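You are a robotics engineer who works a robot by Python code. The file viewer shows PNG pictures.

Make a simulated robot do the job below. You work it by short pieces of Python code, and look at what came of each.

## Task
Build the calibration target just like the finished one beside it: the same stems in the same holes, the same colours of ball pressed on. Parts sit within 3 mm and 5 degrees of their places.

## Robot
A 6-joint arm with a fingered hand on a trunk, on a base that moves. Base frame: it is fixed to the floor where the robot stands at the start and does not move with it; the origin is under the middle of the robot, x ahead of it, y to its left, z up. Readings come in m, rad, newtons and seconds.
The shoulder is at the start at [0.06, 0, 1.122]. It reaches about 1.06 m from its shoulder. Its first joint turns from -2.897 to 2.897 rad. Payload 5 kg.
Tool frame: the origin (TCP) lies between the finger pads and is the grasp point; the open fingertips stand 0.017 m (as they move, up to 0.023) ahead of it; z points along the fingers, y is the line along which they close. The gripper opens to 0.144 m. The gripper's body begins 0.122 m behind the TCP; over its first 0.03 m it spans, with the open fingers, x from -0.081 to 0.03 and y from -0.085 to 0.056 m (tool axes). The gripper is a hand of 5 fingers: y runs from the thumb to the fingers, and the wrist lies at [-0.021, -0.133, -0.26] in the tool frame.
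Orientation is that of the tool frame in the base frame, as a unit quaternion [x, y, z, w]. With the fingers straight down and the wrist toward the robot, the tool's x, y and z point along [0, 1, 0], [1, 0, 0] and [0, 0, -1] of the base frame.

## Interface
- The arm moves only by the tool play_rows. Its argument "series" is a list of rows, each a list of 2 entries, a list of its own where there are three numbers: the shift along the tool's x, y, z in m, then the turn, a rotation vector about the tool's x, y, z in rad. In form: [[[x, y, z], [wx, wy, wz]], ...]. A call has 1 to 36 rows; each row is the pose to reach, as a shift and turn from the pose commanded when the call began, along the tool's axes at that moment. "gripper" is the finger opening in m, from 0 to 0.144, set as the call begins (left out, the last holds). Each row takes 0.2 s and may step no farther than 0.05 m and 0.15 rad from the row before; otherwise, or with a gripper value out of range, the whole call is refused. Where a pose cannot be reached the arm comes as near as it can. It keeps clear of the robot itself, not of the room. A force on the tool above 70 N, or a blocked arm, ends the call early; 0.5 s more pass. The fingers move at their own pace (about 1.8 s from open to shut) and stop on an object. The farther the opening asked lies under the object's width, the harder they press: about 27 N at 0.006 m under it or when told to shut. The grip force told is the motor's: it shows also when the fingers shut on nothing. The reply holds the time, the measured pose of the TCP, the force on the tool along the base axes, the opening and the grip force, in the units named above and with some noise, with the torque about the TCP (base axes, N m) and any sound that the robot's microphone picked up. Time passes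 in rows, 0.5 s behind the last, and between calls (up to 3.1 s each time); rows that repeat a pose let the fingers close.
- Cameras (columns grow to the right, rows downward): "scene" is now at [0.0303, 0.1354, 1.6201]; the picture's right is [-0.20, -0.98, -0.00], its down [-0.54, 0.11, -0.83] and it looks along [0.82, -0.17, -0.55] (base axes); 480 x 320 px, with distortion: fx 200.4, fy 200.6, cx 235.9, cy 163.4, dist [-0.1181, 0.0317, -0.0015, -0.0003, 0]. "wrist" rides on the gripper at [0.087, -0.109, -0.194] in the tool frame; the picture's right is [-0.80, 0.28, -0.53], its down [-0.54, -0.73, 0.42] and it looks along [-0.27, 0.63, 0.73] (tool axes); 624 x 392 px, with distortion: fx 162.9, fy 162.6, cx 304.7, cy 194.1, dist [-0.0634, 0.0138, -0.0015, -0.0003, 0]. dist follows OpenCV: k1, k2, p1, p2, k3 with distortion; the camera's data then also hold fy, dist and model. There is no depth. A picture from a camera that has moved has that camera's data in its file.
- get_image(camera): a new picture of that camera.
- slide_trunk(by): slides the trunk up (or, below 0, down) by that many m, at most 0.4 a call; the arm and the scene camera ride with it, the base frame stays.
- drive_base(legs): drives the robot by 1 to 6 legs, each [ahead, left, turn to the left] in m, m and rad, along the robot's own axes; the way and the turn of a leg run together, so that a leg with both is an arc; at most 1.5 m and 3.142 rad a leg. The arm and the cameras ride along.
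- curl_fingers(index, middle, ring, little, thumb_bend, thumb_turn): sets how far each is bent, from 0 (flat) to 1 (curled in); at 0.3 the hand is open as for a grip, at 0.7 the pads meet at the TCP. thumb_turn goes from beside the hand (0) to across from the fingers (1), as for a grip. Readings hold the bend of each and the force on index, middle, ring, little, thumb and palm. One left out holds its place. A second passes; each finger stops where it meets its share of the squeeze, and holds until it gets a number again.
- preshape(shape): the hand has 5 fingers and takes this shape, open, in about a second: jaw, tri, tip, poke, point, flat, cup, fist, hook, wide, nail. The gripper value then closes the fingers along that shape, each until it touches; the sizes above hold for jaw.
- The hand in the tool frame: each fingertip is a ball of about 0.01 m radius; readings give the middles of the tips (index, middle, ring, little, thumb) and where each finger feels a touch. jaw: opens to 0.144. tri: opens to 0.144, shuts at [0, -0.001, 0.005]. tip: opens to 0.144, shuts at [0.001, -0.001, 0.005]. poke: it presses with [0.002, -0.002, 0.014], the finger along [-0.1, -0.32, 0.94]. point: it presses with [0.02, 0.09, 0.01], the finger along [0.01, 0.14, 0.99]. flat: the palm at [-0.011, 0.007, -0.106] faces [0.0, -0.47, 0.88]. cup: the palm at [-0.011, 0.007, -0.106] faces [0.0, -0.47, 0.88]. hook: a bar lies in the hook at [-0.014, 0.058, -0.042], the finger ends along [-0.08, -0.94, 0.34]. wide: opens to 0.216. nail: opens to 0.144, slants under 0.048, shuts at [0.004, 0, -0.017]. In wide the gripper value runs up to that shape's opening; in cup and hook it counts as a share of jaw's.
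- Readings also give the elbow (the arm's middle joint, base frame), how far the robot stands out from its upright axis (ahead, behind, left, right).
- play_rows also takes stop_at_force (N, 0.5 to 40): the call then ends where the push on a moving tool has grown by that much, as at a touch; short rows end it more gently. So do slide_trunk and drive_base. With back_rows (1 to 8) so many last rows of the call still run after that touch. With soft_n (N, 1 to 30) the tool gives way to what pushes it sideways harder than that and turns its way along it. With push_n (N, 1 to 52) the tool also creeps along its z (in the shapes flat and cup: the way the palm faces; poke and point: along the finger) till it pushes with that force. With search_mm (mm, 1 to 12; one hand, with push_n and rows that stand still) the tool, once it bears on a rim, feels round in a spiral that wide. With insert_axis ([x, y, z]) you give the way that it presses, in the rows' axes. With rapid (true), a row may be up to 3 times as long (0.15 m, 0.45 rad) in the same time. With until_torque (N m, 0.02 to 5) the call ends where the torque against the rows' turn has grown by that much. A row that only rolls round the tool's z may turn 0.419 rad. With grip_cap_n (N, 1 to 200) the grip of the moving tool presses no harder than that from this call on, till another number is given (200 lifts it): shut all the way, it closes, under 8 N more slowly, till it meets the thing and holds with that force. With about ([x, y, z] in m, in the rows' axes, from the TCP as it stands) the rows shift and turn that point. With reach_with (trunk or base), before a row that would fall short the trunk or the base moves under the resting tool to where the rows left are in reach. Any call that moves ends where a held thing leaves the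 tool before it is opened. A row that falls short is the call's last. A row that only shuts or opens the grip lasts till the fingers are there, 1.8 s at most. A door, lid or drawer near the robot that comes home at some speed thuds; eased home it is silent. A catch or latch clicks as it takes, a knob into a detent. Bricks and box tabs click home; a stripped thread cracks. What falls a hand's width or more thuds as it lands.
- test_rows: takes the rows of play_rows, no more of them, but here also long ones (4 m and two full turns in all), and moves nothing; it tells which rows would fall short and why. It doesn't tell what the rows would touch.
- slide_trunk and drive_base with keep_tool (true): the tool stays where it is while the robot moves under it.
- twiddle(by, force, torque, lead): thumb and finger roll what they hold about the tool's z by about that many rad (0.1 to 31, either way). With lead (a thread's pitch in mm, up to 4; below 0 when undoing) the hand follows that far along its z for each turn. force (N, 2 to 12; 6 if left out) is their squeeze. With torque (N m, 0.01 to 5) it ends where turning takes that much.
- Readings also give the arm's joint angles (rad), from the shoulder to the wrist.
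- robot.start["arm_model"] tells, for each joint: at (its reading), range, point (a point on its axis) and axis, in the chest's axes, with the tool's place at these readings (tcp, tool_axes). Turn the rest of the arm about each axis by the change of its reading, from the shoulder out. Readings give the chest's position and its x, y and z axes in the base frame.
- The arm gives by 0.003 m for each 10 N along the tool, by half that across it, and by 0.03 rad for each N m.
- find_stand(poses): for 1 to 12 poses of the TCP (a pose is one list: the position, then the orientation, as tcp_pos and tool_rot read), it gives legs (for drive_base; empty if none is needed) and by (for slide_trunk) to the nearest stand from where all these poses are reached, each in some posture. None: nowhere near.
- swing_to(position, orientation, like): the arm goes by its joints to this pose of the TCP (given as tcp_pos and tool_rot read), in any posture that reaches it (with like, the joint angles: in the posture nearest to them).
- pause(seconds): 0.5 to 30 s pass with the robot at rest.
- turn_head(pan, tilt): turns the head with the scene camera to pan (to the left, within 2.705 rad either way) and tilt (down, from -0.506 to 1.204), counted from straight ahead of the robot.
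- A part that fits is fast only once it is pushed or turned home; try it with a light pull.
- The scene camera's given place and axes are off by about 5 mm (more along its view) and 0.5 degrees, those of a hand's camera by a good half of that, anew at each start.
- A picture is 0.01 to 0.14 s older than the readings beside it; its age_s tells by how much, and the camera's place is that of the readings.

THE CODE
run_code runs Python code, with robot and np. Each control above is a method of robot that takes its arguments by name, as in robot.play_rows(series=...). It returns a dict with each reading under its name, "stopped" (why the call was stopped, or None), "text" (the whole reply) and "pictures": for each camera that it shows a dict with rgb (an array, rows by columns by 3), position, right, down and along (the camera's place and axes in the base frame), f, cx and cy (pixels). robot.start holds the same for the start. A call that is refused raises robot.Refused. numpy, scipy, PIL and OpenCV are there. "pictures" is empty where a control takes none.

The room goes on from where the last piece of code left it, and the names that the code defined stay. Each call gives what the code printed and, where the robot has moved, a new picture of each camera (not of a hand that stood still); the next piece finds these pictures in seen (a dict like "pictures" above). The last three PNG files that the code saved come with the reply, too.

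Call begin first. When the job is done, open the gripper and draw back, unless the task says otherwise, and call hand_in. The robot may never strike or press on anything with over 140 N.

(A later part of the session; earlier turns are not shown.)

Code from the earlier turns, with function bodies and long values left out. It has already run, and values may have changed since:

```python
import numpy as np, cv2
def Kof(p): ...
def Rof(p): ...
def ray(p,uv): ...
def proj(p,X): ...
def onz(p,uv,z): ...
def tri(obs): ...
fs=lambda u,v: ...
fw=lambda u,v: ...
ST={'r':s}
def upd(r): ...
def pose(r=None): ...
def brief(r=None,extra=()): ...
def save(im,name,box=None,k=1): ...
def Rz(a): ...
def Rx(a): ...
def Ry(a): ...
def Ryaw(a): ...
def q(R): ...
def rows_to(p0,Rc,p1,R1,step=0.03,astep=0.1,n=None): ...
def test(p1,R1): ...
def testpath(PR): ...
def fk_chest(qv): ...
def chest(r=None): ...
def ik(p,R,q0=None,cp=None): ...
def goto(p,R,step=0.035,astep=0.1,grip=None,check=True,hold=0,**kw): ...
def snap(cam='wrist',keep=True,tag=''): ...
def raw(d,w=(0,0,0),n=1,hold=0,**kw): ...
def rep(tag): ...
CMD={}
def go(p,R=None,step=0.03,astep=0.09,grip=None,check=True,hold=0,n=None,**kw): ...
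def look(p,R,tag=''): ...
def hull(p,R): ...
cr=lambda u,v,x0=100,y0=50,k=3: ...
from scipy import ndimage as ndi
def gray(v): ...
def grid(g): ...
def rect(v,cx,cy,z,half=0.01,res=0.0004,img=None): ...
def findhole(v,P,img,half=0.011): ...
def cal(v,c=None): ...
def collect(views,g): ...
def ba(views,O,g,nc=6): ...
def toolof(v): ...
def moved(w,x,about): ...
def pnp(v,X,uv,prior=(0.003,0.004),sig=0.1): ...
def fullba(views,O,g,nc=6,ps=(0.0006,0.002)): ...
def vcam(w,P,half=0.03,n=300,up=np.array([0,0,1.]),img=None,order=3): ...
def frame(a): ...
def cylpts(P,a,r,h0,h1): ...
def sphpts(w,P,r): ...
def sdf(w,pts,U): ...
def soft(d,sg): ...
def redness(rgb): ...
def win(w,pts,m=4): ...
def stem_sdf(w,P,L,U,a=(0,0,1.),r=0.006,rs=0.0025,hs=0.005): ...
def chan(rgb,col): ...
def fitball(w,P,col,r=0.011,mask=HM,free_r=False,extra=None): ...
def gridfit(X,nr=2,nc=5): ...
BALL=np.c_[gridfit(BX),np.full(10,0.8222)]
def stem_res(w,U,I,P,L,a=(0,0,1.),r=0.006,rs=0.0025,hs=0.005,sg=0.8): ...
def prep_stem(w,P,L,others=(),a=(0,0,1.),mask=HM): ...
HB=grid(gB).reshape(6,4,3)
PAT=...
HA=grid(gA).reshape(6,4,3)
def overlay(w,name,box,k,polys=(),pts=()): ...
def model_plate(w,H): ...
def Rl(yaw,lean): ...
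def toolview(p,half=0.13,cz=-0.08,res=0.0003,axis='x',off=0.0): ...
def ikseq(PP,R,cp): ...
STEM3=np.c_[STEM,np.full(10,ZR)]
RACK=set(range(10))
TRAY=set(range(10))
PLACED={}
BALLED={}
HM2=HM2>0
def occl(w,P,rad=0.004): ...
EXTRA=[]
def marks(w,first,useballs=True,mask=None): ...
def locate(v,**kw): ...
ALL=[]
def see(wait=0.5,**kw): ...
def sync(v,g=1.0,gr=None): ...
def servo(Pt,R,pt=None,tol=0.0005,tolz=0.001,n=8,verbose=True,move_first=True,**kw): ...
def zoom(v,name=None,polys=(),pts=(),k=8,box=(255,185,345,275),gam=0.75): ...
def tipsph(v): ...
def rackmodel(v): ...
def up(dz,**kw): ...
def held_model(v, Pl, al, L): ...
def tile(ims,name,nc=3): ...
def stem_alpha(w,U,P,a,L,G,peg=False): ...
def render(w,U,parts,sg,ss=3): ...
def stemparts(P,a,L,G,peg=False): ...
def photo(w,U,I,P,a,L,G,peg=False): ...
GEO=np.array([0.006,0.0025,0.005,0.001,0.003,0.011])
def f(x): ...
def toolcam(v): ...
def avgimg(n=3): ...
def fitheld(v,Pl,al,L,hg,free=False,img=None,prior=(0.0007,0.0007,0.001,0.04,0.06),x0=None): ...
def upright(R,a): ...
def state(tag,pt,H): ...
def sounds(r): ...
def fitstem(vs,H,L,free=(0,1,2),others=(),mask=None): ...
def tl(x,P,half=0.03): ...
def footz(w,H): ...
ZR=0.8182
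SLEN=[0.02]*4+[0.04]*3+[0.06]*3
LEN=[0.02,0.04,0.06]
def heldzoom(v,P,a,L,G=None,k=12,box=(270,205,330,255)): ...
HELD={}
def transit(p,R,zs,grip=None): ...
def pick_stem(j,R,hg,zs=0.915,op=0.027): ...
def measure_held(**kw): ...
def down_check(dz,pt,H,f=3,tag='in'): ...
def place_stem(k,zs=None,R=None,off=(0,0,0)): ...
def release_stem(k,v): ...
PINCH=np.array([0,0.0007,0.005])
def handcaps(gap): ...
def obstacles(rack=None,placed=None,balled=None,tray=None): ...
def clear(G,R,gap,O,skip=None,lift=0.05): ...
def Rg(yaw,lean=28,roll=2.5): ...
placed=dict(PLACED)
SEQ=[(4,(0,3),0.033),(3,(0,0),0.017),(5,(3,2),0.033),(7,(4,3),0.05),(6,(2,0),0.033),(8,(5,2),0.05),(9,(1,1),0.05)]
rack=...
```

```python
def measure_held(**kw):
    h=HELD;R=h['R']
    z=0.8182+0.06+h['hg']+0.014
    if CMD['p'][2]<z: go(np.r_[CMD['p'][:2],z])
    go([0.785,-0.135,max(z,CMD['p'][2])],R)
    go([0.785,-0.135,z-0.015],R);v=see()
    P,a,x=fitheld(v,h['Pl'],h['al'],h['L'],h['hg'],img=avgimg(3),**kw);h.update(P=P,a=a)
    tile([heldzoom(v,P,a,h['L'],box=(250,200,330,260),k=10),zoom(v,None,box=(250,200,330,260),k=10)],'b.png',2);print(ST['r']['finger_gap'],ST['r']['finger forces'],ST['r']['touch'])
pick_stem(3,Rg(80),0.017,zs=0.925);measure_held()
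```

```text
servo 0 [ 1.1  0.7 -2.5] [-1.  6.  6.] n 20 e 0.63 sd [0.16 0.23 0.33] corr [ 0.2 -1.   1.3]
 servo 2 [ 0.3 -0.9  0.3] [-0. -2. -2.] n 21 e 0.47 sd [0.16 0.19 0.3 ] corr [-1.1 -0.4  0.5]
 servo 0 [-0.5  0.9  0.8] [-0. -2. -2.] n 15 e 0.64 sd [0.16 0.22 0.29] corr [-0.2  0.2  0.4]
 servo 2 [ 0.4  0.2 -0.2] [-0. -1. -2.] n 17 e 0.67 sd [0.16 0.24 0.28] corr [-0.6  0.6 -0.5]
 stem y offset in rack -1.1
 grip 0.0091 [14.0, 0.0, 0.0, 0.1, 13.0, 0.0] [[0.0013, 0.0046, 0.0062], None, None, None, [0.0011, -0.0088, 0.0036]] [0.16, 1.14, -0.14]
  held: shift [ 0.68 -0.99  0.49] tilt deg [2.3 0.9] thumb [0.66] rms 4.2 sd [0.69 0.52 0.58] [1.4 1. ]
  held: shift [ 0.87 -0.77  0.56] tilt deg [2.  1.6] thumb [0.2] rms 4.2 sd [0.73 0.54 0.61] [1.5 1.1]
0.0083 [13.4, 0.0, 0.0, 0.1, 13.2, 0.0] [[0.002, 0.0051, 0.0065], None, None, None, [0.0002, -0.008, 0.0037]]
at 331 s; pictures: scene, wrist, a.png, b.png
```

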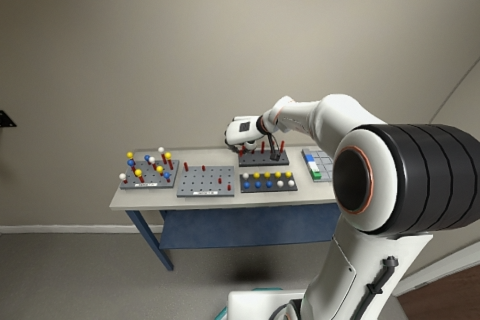

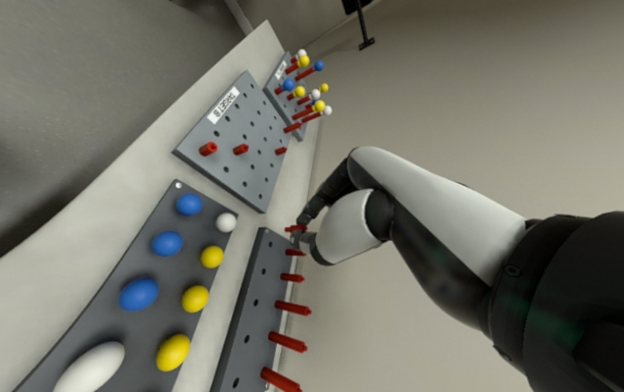

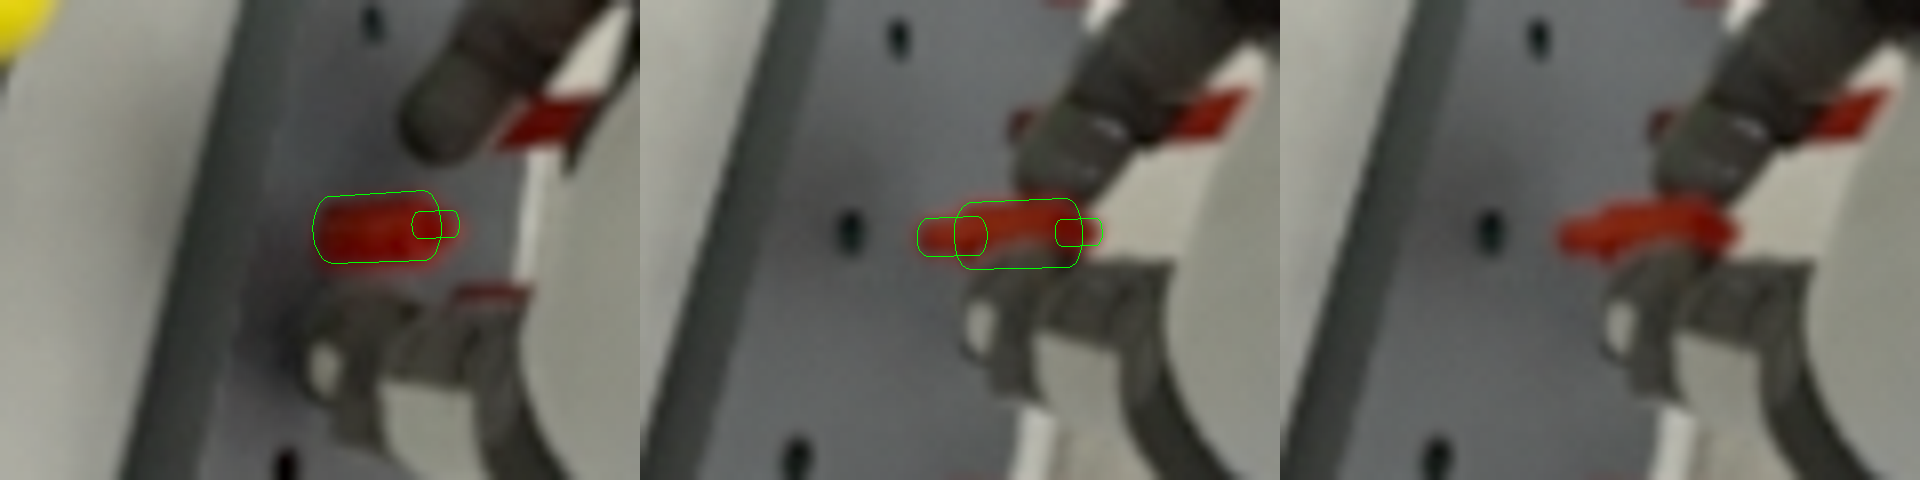

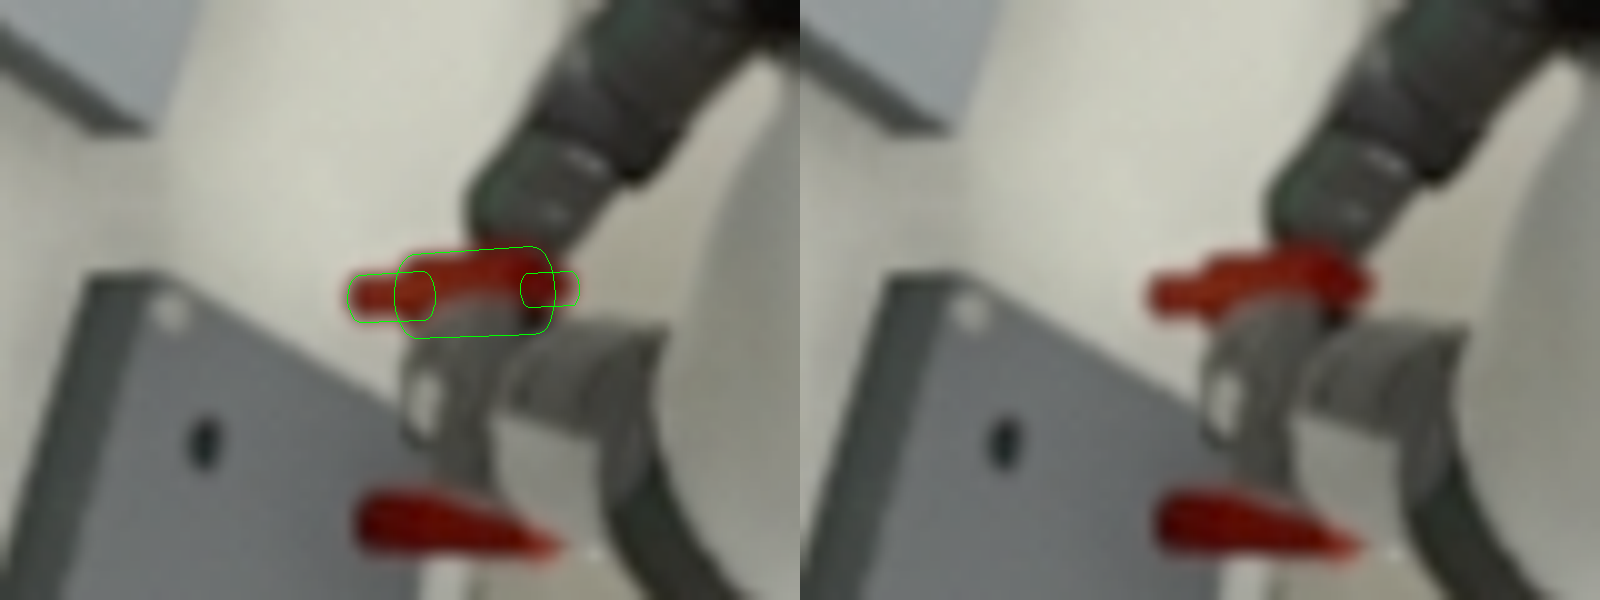

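```python
print(place_stem((0,0),R=Rg(95)));brief(extra=['joint angles'])
```

```text
servo 0 [-2.1  0.8 -0.4] [ 3.  1. -0.] n 13 e 0.48 sd [0.15 0.07 0.17] corr [-1.9  0.7  0.2]
 servo 1 [ 0.  -0.3  0.8] [3. 1. 0.] n 14 e 0.47 sd [0.14 0.07 0.15] corr [ 0.6 -0.4  0.3]
 servo 0 [ 0.1 -0.3  1.8] [4. 2. 0.] n 13 e 0.43 sd [0.14 0.06 0.15] corr [-1.4  1.   0.8]
 servo 8 [-0.1  0.3  0.3] [-2.  0.  0.] n 13 e 0.38 sd [0.14 0.06 0.15] corr [0.2 0.3 1. ]
in tip-hole [ 0.4  0.1 -4. ] F [-0.02, 0.44, -0.2] ff 14.0 13.9 gap 0.0087
in tip-hole [ 0.1 -0.  -9.3] F [0.17, 0.0, -0.01] ff 13.9 13.8 gap 0.0087
in tip-hole [  0.2  -0.  -10. ] F [-0.37, 0.08, 1.61] ff 13.9 13.8 gap 0.0083
in tip-hole [ -0.2  -0.5 -10.1] F [0.71, 1.7, 4.07] ff 15.0 13.7 gap 0.0082
 placed (0, 0) dy,dz mm [-0.2  0.3] tilt 0.3 rms 3.1 foot 0.4
True
{'t': 358.7, 'stopped': None, 'tcp_pos': [0.6402, 0.0921, 0.8714], 'tool_rot': [-0.034, 0.965, 0.046, 0.257], 'contact_force': [0.1, 0.0, -0.3], 'ft_torque': [0.01, 0.02, 0.03], 'finger_gap': 0.029, 'gripper_force': 0.1, 'finger forces': [0.1, 0.0, 0.1, 0.0, 0.0, 0.0], 'joint angles': [-0.524, 0.016, 0.0, 2.126, 0.984, 0.569, -2.347]}
at 359 s; pictures: scene, wrist, a.png
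```

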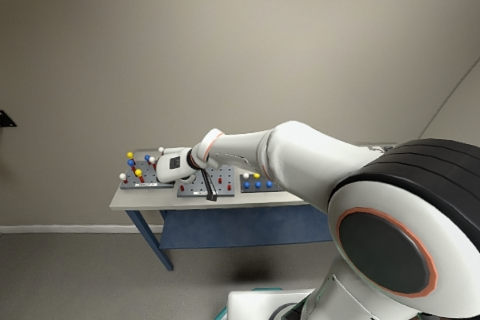

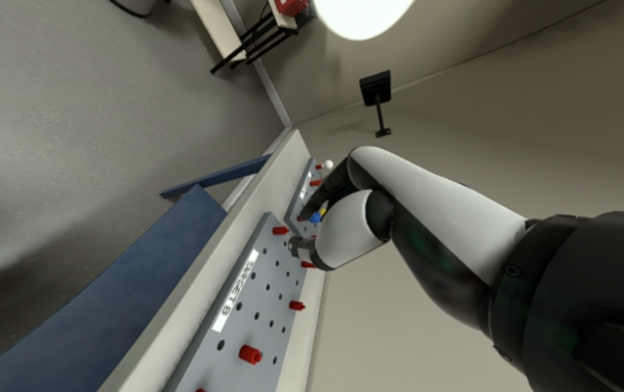

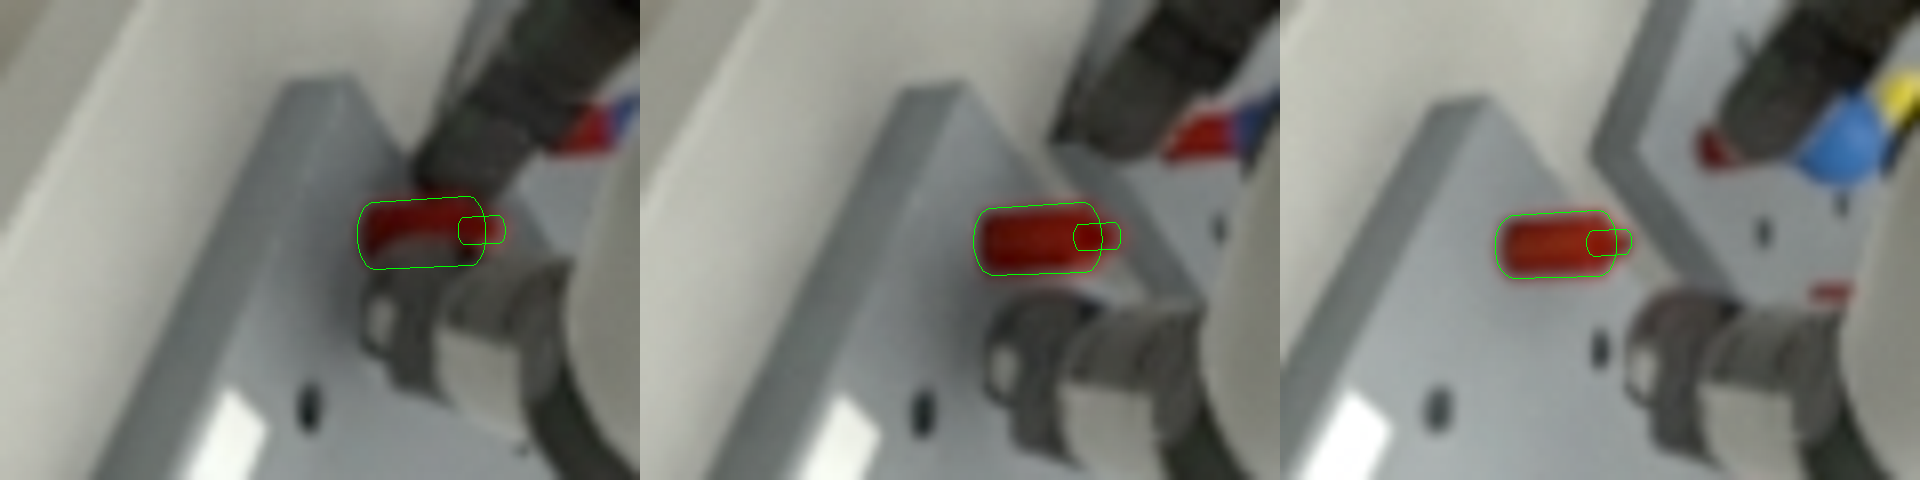

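```python
def refine_holes(js,views):
    out={}
    for j in js:
        ob=[]
        for x in views:
            w=x['w'];P=STEM3[j];d=P-w['position'];L=np.linalg.norm(d);u=proj(w,P)[0]
            if d@w['along']<0.4*L or L>0.35 or not(8<u[0]<615 and 8<u[1]<384) or ndi.binary_dilation(HM2,iterations=4)[int(u[1]),int(u[0])] or x['n']<18: continue
            if redness(x['rgb'])[int(u[1])-4:int(u[1])+5,int(u[0])-4:int(u[0])+5].max()>25: continue
            uv=findhole(w,P,gray(w),0.006)
            if uv is not None: ob.append((w,uv))
        if ob:
            Q=np.array([onz(w,uv,ZR)[0] for w,uv in ob]);out[j]=np.median(Q,axis=0);print(j,len(ob),((out[j]-STEM3[j])*1000).round(2),(Q.std(0)*1000).round(2))
    return out
RH=refine_holes(range(5),ALL)
EXTRA[:]=[RH[j] for j in RH]
print(clear(STEM3[5]+[0,0,0.035],Rg(68),0.028,obstacles(),('R',5)))
def pick_stem(j,R,hg,zs=0.925,op=0.025):
    S=STEM3[j];L=SLEN[j];G=S+[0,0,hg]
    hov=S+[0,0,L+0.028]
    p=hov-R@PINCH;zs=max(zs,p[2])
    transit(p-[0.04,0,0],R,zs,grip=op)
    r=go(np.r_[p[:2],zs],R,step=0.01,stop_at_force=4);assert not r['stopped']
    v=servo(hov,R,tol=0.0012,tolz=0.003,step=0.015,stop_at_force=4)
    v=servo(G,R,stop_at_force=4,step=0.01,tol=0.0006,tolz=0.001,n=10)
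    e=v['P']+v['R']@PINCH-G
    assert np.linalg.norm(e)<0.0016 and not ST['r']['stopped'] and np.linalg.norm(ST['r']['mean force'])<2,(e,ST['r']['mean force'])
    print(' finger forces before closing',ST['r']['finger forces'])
    r=raw([0,0,0],hold=4,gripper=0.0,grip_cap_n=15);vg=see();print(' grip',r['finger_gap'],r['finger forces'],r.get('touch'),ST['r']['mean force'])
    assert 0.004<r['finger_gap']<0.014
    Pl=vg['R'].T@(S-vg['P']);al=vg['R'].T@[0,0,1]
    r=up(0.03,step=0.005,stop_at_force=10);assert not r['stopped']
    RACK.discard(j);v2=see()
    HELD.update(P=Pl,a=al,L=L,hg=hg,R=R,Pl=Pl,al=al)
    tile([zoom(v,None,stemparts(S,(0,0,1),L,GEO),box=(250,200,330,260),k=8),heldzoom(v2,Pl,al,L,box=(250,200,330,260),k=8)],'a.png',2)
pick_stem(5,Rg(68),0.034);measure_held()
```

```text
0 21 [ 0.23 -0.09  0.  ] [0.22 0.09 0.  ]
1 12 [ 0.11 -0.14  0.  ] [0.16 0.17 0.  ]
2 7 [ 0.11 -0.18  0.  ] [0.19 0.08 0.  ]
3 1 [ 0.19 -0.21  0.  ] [0. 0. 0.]
4 4 [ 0.01 -0.13  0.  ] [0.23 0.12 0.  ]
[(('R', 6), 6.5, 'thumb0'), ('wall', 13.9, 'little1')]
 servo 0 [ 1.3 -0.  -1.5] [ 2. -0.  4.] n 28 e 0.39 sd [0.07 0.05 0.11] corr [-0.5  0.5  0.1]
 servo 3 [-0.8 -0.5 -0.9] [ 1.  1. -4.] n 28 e 0.49 sd [0.07 0.05 0.1 ] corr [-0.5  0.1  0.1]
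 servo 0 [ 0.4  0.7 -0.9] [1. 3. 4.] n 25 e 0.45 sd [0.05 0.04 0.1 ] corr [-1.2 -0.3  1.2]
 servo 1 [-0.  -0.2  0.7] [ 0.  0. -2.] n 25 e 0.44 sd [0.05 0.04 0.09] corr [-1.1  0.4  0.3]
 finger forces before closing [0.0, 0.0, 0.0, 0.0, 0.0, 0.0]
 grip 0.0115 [12.5, 0.0, 0.0, 0.0, 12.6, 0.1] [[-0.0004, 0.008, 0.0049], None, None, None, [-0.0013, -0.005, 0.0048]] [-0.16, -0.05, -0.11]
  held: shift [0.23 0.73 1.67] tilt deg [-0.2  2.3] thumb [-1.42] rms 4.2 sd [0.61 0.47 0.55] [0.7 0.5]
0.0114 [12.9, 0.1, 0.0, 0.1, 12.8, 0.1] [[-0.0002, 0.0078, 0.0043], None, None, None, [-0.0016, -0.0053, 0.0053]]
at 382 s; pictures: scene, wrist, a.png, b.png
```

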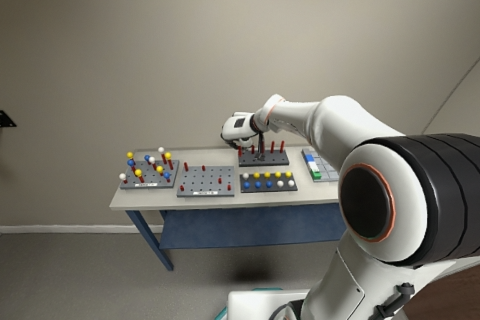

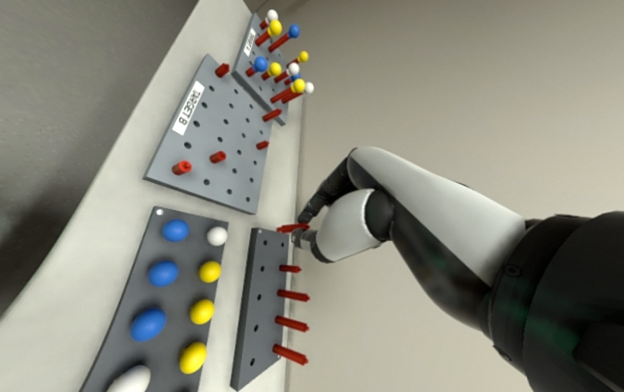

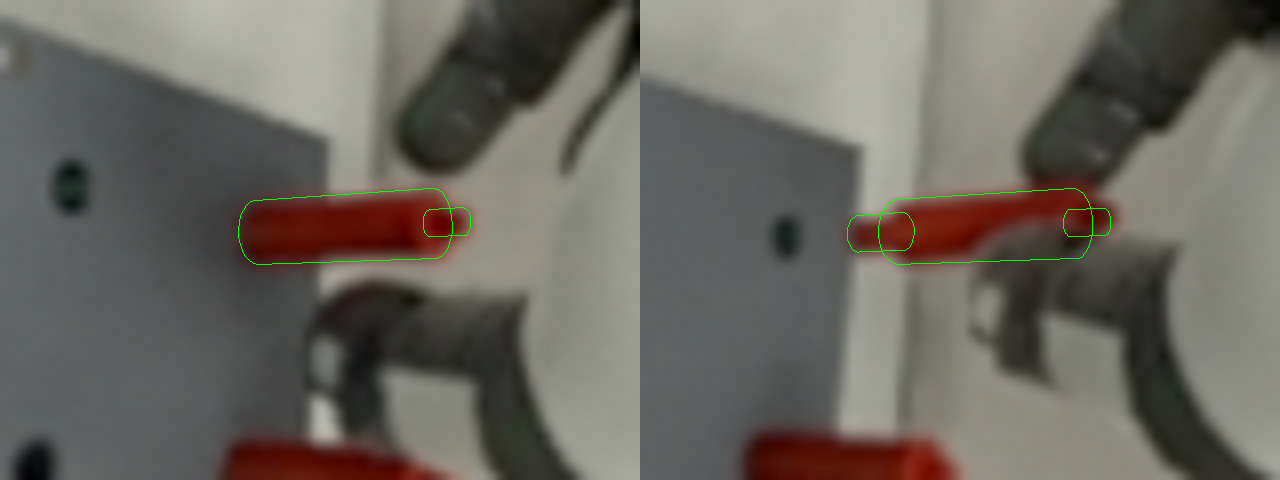

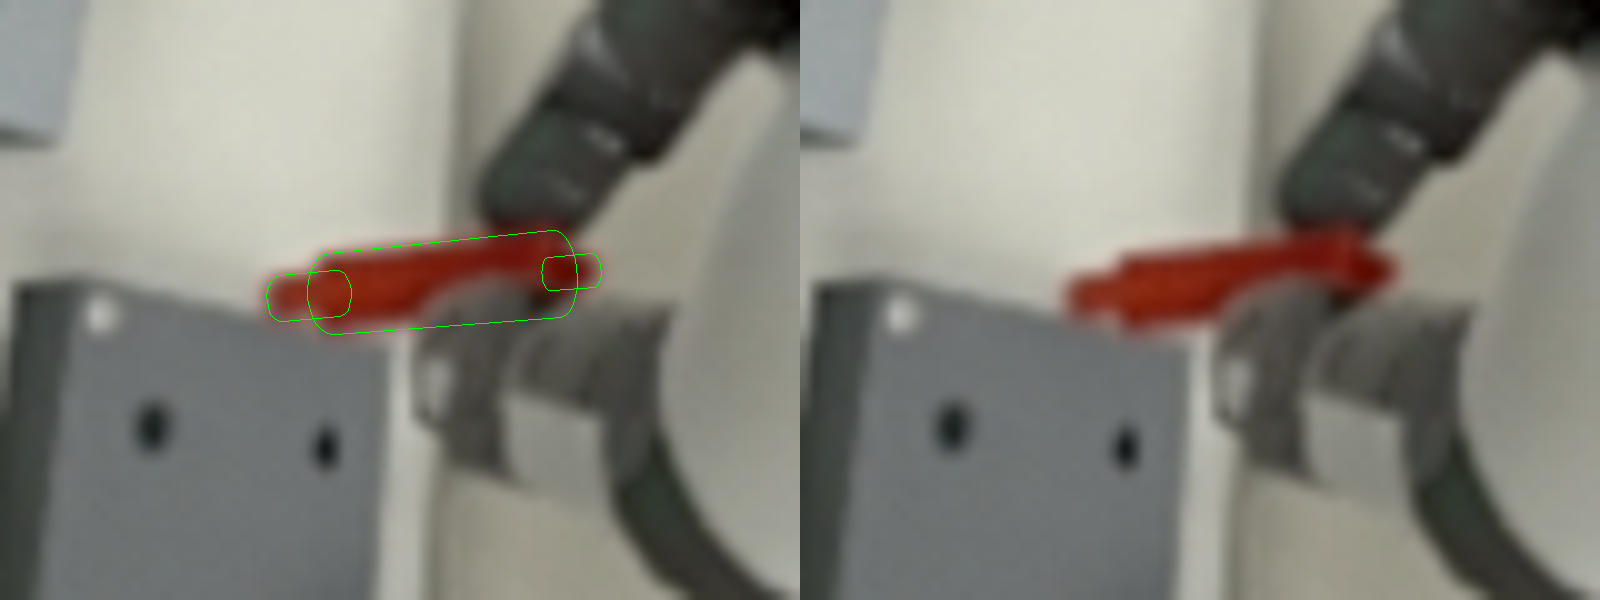

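```python
print(place_stem((3,2),R=Rg(88)));brief(extra=['joint angles'])
```

```text
servo 0 [-0.3 -1.7  1. ] [-3.  0. -7.] n 24 e 0.55 sd [0.07 0.06 0.08] corr [-1.4  0.   0.3]
 servo 2 [ 0.5 -0.6 -0.6] [ 5. -8.  2.] n 21 e 0.41 sd [0.08 0.06 0.09] corr [-1.1  0.1  1.3]
 servo 0 [-0.3 -1.1 -0.5] [3. 2. 1.] n 20 e 0.62 sd [0.08 0.06 0.08] corr [-0.8 -0.7 -0.3]
 servo 1 [ 0.3 -0.  -0.4] [-6.  3.  2.] n 21 e 0.54 sd [0.08 0.06 0.09] corr [-0.9  0.2  0.5]
in tip-hole [ 0.3  1.6 -4.9] F [0.02, -1.2, 0.23] ff 12.1 13.2 gap 0.0098
in tip-hole [ 0.3  1.4 -8.3] F [-0.09, -0.38, -0.03] ff 12.2 13.0 gap 0.0098
in tip-hole [-0.3  1.1 -9.1] F [0.01, -1.45, 2.55] ff 12.1 13.7 gap 0.0091
in tip-hole [-0.5  1.3 -9.2] F [0.09, -1.6, 4.26] ff 12.1 14.1 gap 0.0091
 placed (3, 2) dy,dz mm [-0.6  1.7] tilt 4.3 rms 12.2 foot 0.7
True
{'t': 403.1, 'stopped': None, 'tcp_pos': [0.7171, -0.0166, 0.8912], 'tool_rot': [0.026, 0.97, 0.034, 0.24], 'contact_force': [0.0, -0.1, -0.3], 'ft_torque': [0.02, -0.02, -0.04], 'finger_gap': 0.0278, 'gripper_force': 0.1, 'finger forces': [0.1, 0.0, 0.1, 0.0, 0.1, 0.0], 'joint angles': [-0.255, 0.051, 0.0, 2.021, 0.827, 0.771, -2.353]}
at 403 s; pictures: scene, wrist, a.png
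```

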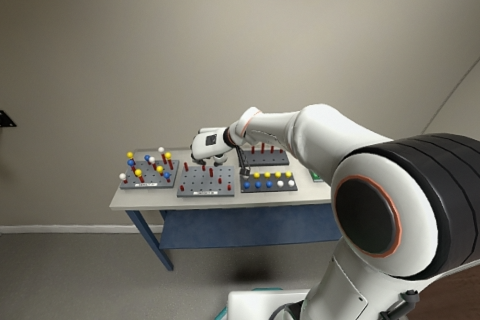

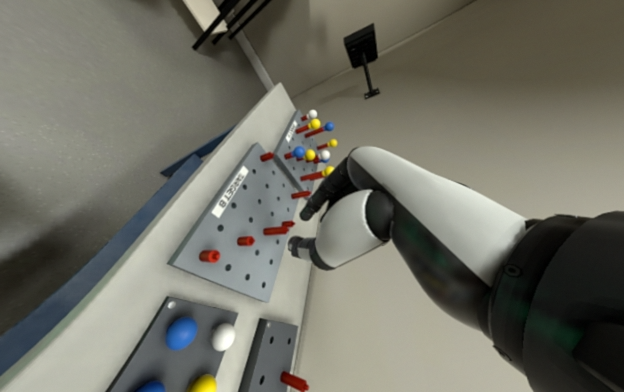

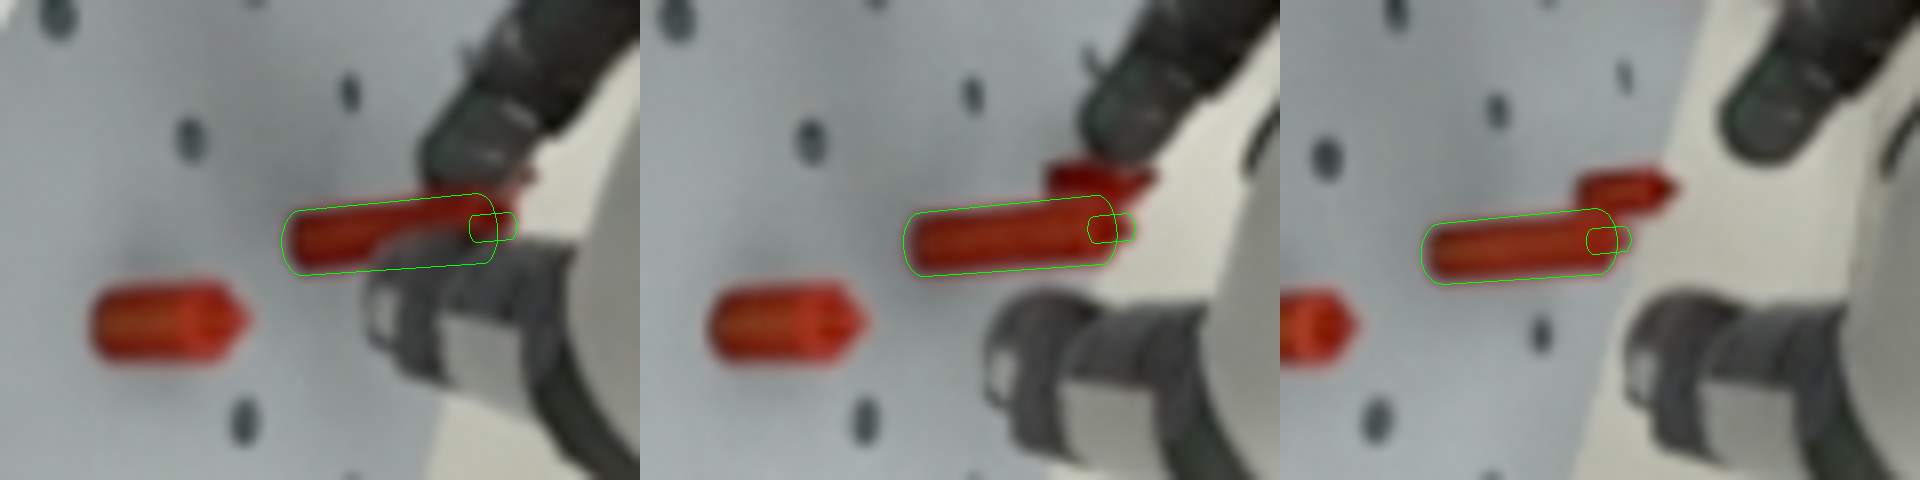

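```python
print(clear(STEM3[7]+[0,0,0.054],Rg(68),0.028,obstacles(),('R',7)))
pick_stem(7,Rg(68),0.054);measure_held()
```

```text
[(('R', 8), 6.5, 'thumb0'), (('R', 6), 11.1, 'index0')]
 servo 0 [-0.3  1.2 -0.4] [-4. -1.  3.] n 25 e 0.5 sd [0.11 0.06 0.14] corr [ 0.   0.4 -0.6]
 servo 1 [-0.3  0.6  0.6] [-3. -2.  3.] n 25 e 0.57 sd [0.11 0.06 0.14] corr [-0.7  1.1  1.2]
 servo 0 [-0.5  0.4  1.6] [-4. -1.  3.] n 23 e 0.58 sd [0.08 0.05 0.14] corr [-0.5  0.1  0.3]
 servo 4 [-0.1 -0.6 -0.4] [ 5.  0. -5.] n 24 e 0.75 sd [0.08 0.05 0.13] corr [-1.3 -0.2  1.4]
 finger forces before closing [0.0, 0.0, 0.0, 0.0, 0.0, 0.1]
 grip 0.0123 [12.2, 0.1, 0.1, 0.0, 12.1, 0.0] [[0.0007, 0.0058, 0.0047], None, None, None, [-0.0013, -0.0077, 0.0035]] [0.01, 0.35, -0.21]
  held: shift [ 0.97 -0.31  0.48] tilt deg [-0.2  0.5] thumb [-0.41] rms 4.8 sd [0.67 0.48 0.53] [0.5 0.3]
0.0122 [12.2, 0.0, 0.1, 0.0, 12.1, 0.0] [[0.0007, 0.0065, 0.0047], None, None, None, [-0.0007, -0.0069, 0.0042]]
at 426 s; pictures: scene, wrist, a.png, b.png
```

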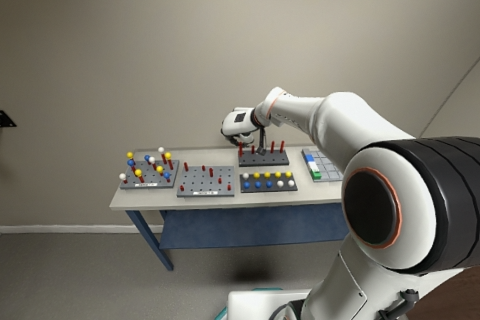

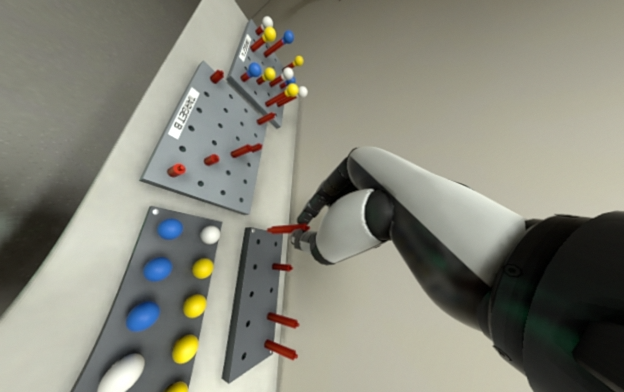

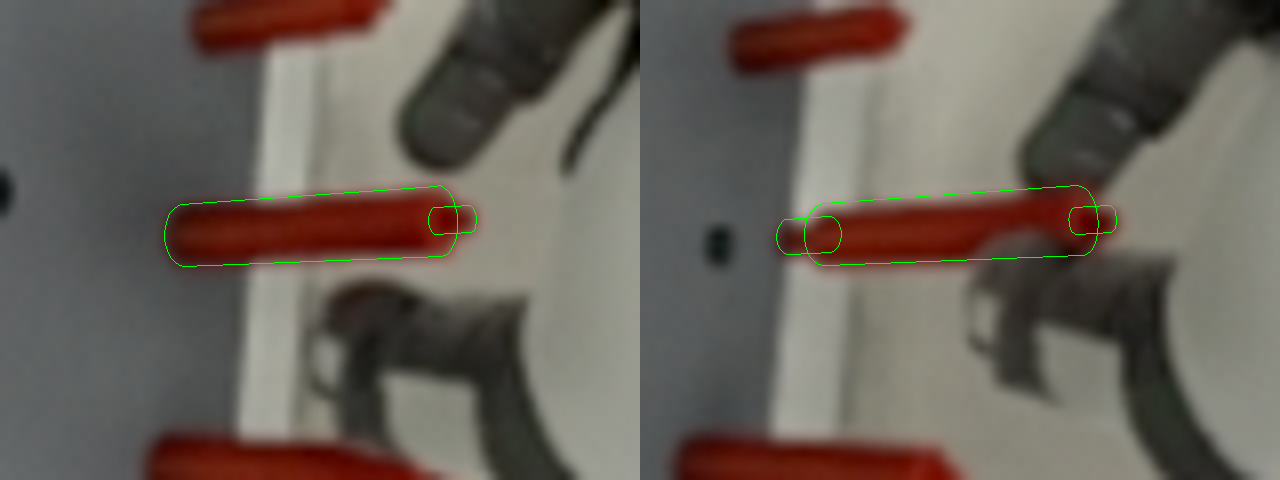

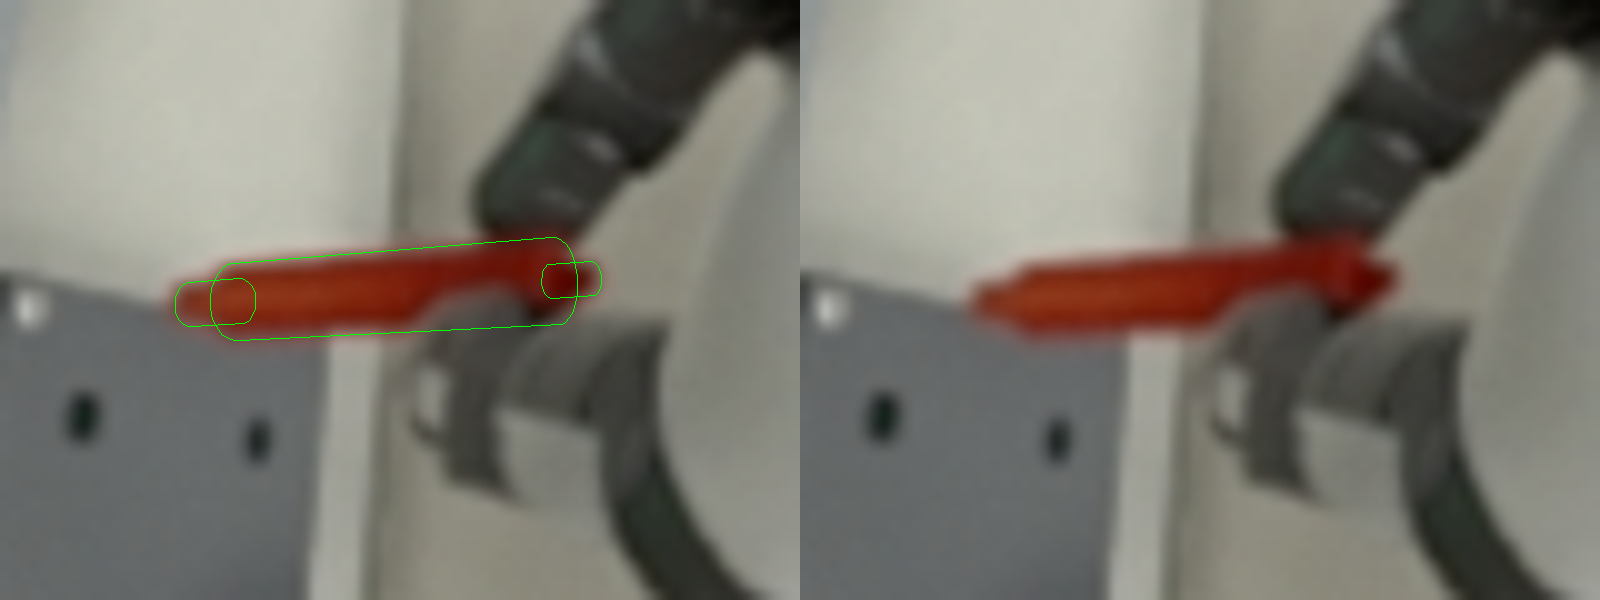

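```python
def release_stem(k,v):
    h=HELD;H=HB[k];L=h['L'];tip=h['tip']
    e=v['P']+v['R']@tip-H
    if e[2]>-0.007: print('shallow');return False
    if ST['r']['mean force'][2]>2: up(0.0004*ST['r']['mean force'][2]+0.001,step=0.002)
    r=raw([0,0,0],hold=3,gripper=0.027);oth=[(HB[q_],l) for q_,l in PLACED.items()];PLACED[k]=L
    up(0.004,step=0.002);va=see()
    up(L-h['hg']+0.025,step=0.01);vb=see()
    y,e=fitstem([va,vb],H,L,free=(1,2,4),others=oth,mask=None);print(' placed',k,'dy,dz mm',(y[1:3]*1000).round(1),'tilt',np.degrees(y[4]).round(1),'rms',e.round(1),'foot',footz(vb['w'],H))
    tile([zoom(x,None,stemparts(H,(0,0,1),L,GEO),box=(245,200,325,260),k=8) for x in (v,va,vb)],'a.png',3)
    return True
print(place_stem((4,3),R=Rg(80)));brief(extra=['joint angles'])
```

```text
servo 0 [ 0.1 -0.6 -1. ] [ 2. -2.  4.] n 27 e 0.59 sd [0.08 0.05 0.06] corr [-0.2  0.3  0.2]
 servo 0 [ 0.7 -0.6 -0.7] [ 2. -1. -5.] n 25 e 0.7 sd [0.07 0.06 0.06] corr [-0.5  0.1 -0.7]
 servo 1 [ 0.1 -0.2  0.4] [ 1. -0.  4.] n 27 e 0.74 sd [0.07 0.05 0.06] corr [-0.6 -0.1 -0.3]
in tip-hole [-0.8 -0.6 -3.6] F [0.35, 0.88, -0.4] ff 12.5 12.2 gap 0.0098
in tip-hole [-0.6  0.3 -7.8] F [0.28, 0.13, -0.15] ff 12.4 12.4 gap 0.0098
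in tip-hole [-0.6 -0.3 -9.9] F [0.14, 0.1, 0.77] ff 12.5 12.3 gap 0.0098
in tip-hole [  0.1   0.3 -10.2] F [0.04, -0.52, 1.61] ff 12.4 12.7 gap 0.0098
in tip-hole [ -0.    0.9 -10.6] F [0.22, -0.53, 5.34] ff 12.4 13.3 gap 0.0098
 placed (4, 3) dy,dz mm [0.1 0.4] tilt -0.1 rms 4.3 foot 0.5
True
{'t': 445.9, 'stopped': None, 'tcp_pos': [0.752, -0.0531, 0.9116], 'tool_rot': [0.09, 0.967, 0.008, 0.24], 'contact_force': [-0.3, -0.5, 1.3], 'ft_torque': [-0.01, -0.04, -0.04], 'finger_gap': 0.0266, 'gripper_force': 0.1, 'finger forces': [0.1, 0.1, 0.0, 0.1, 0.0, 0.1], 'joint angles': [-0.211, 0.058, 0.0, 1.955, 0.728, 0.726, -2.164]}
at 446 s; pictures: scene, wrist, a.png
```

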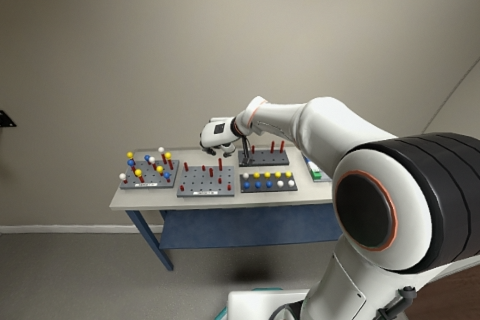

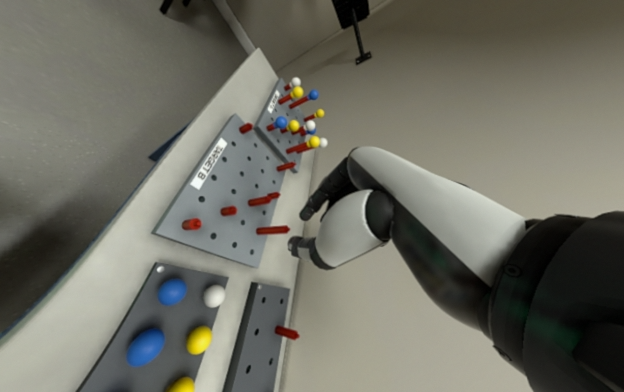

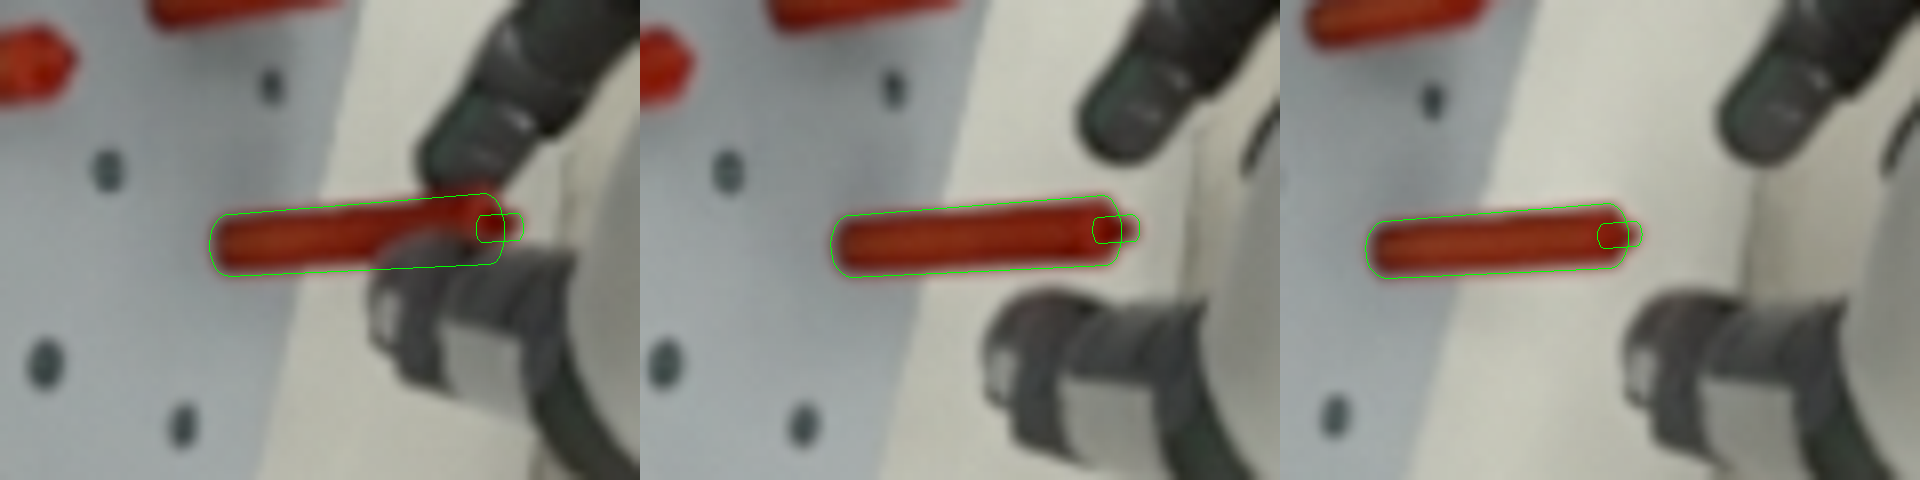

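```python
print(clear(STEM3[6]+[0,0,0.032],Rg(80),0.028,obstacles(),('R',6)))
pick_stem(6,Rg(80),0.032);measure_held()
```

```text
[('wall', 17.0, 'little1'), (('R', 8), 35.0, 'thumb1')]
 servo 0 [-0.4 -1.1  0.1] [-0.  5.  1.] n 23 e 0.68 sd [0.09 0.06 0.13] corr [0.1 0.4 0.7]
 servo 0 [0.1 2.3 0.7] [-0.  5.  1.] n 21 e 0.67 sd [0.06 0.04 0.13] corr [-0.4 -0.2  0.4]
 servo 2 [ 0.1 -0.3 -0.2] [-1. -3.  1.] n 21 e 0.67 sd [0.06 0.05 0.12] corr [-1.2 -1.3 -0.3]
 finger forces before closing [0.0, 0.0, 0.1, 0.0, 0.0, 0.1]
 grip 0.0092 [13.8, 0.1, 0.0, 0.0, 13.9, 0.0] [[0.0013, 0.007, 0.0054], None, None, None, [0.0012, -0.0056, 0.0033]] [-0.26, 0.03, -0.07]
  held: shift [0.17 0.6  0.69] tilt deg [-0.2  1.4] thumb [-0.95] rms 4.7 sd [0.57 0.43 0.5 ] [0.7 0.6]
0.0091 [13.7, 0.0, 0.0, 0.0, 13.7, 0.0] [[0.0004, 0.0068, 0.0057], None, None, None, [0.0016, -0.0059, 0.0047]]
at 466 s; pictures: scene, wrist, a.png, b.png
```

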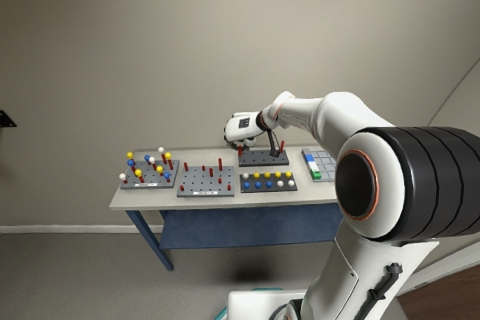

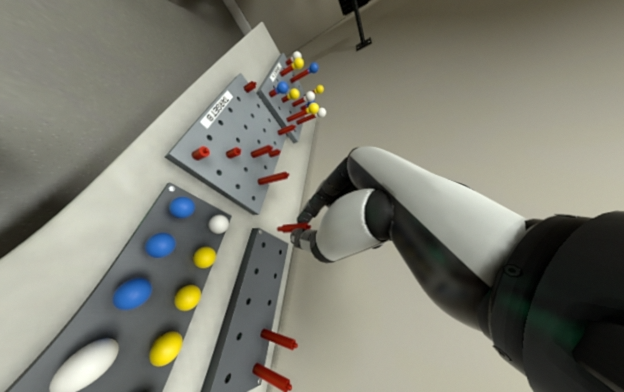

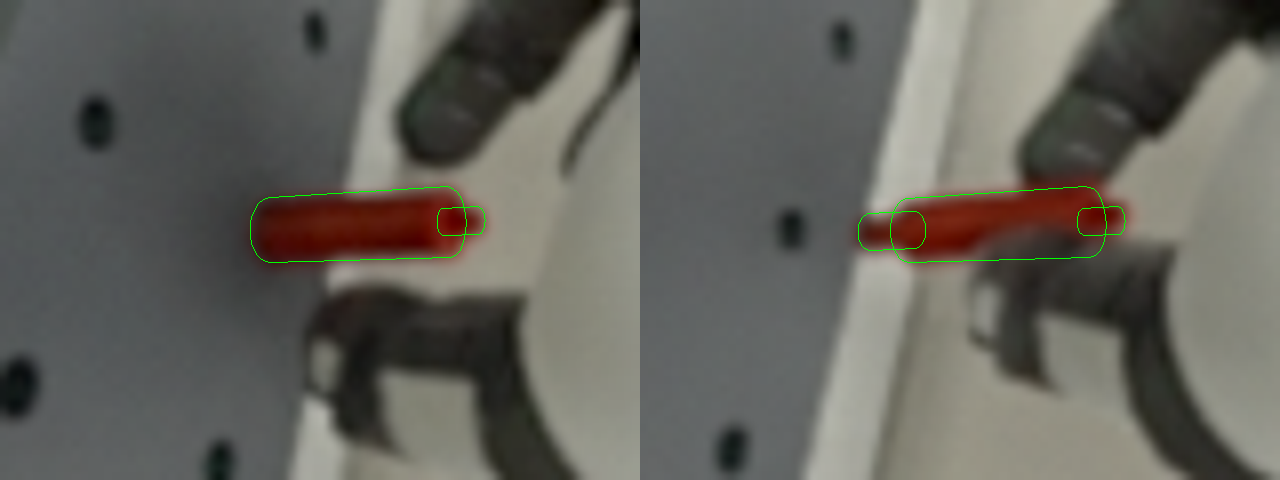

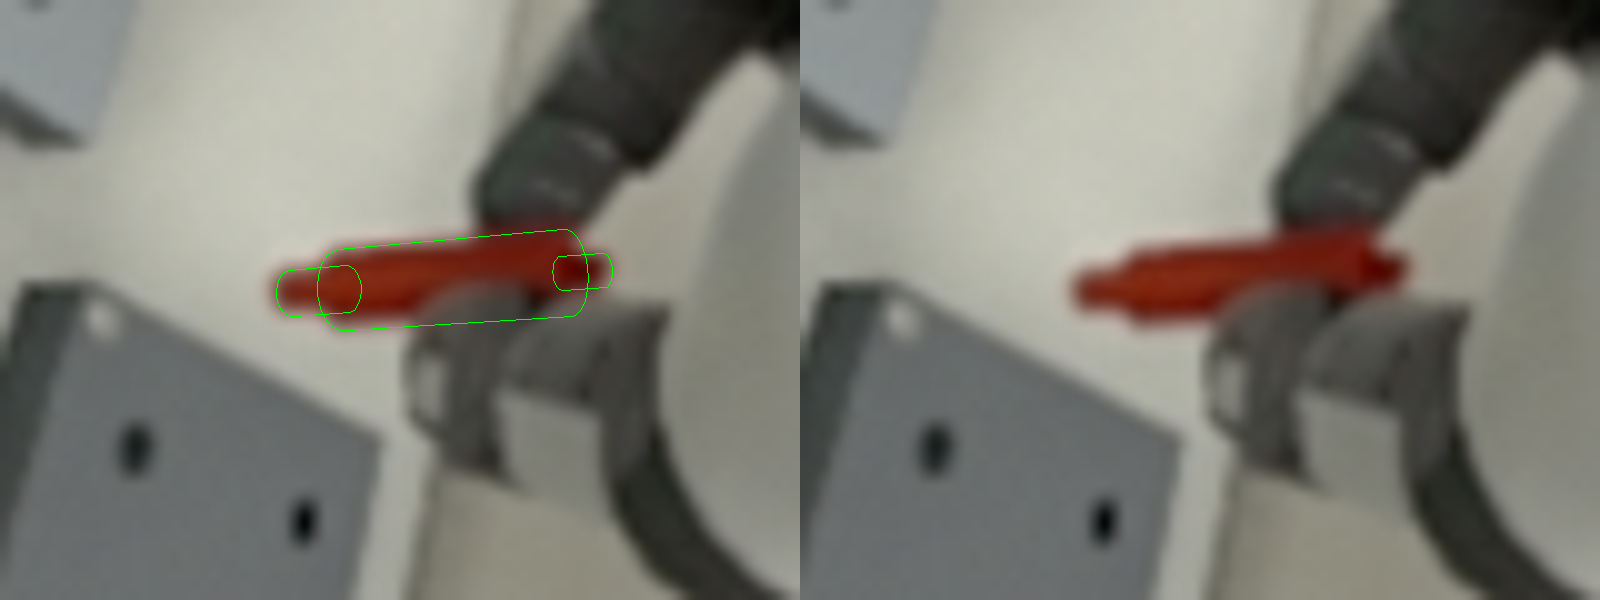

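```python
print(place_stem((2,0),R=Rg(90)));brief(extra=['joint angles'])
```

```text
servo 0 [ 1.  -1.6  1.2] [-2. -2. -3.] n 8 e 0.48 sd [0.24 0.16 0.26] corr [ 0.3 -0.1  0.3]
 servo 1 [ 0.6  0.3 -0.9] [-2. -4. -3.] n 8 e 0.35 sd [0.2  0.15 0.21] corr [-0.9  0.  -0.2]
 servo 0 [-0.5 -0.5 -0.7] [-1. -3. -3.] n 7 e 0.46 sd [0.22 0.14 0.22] corr [0.  0.3 0.3]
 servo 1 [ 0.2 -0.  -0.4] [6. 6. 6.] n 7 e 0.53 sd [0.21 0.14 0.22] corr [ 0.7 -0.5  0.5]
STOPPED stopped in row 3: the force on the tool changed by as much as was asked; the commanded pose now lies on the row's line, as far along as the tool got
["stopped in row 3: the force on the tool changed by as much as was asked; the commanded pose now lies on the row's line, as far along as the tool got"]
in tip-hole [1.1 0.5 1.9] F [0.59, 0.25, 0.92] ff 14.2 14.1 gap 0.0077
  not in; lifting
False
{'t': 479.1, 'stopped': None, 'tcp_pos': [0.6423, 0.0164, 0.8738], 'tool_rot': [0.005, 0.97, 0.036, 0.238], 'contact_force': [-0.3, -0.1, 0.4], 'ft_torque': [0.0, -0.03, 0.0], 'finger_gap': 0.0096, 'gripper_force': 15.2, 'finger forces': [13.8, 0.0, 0.0, 0.0, 13.8, 0.1], 'joint angles': [-0.374, -0.075, 0.0, 2.206, 0.916, 0.667, -2.351]}
at 479 s; pictures: scene, wrist, c.png
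```

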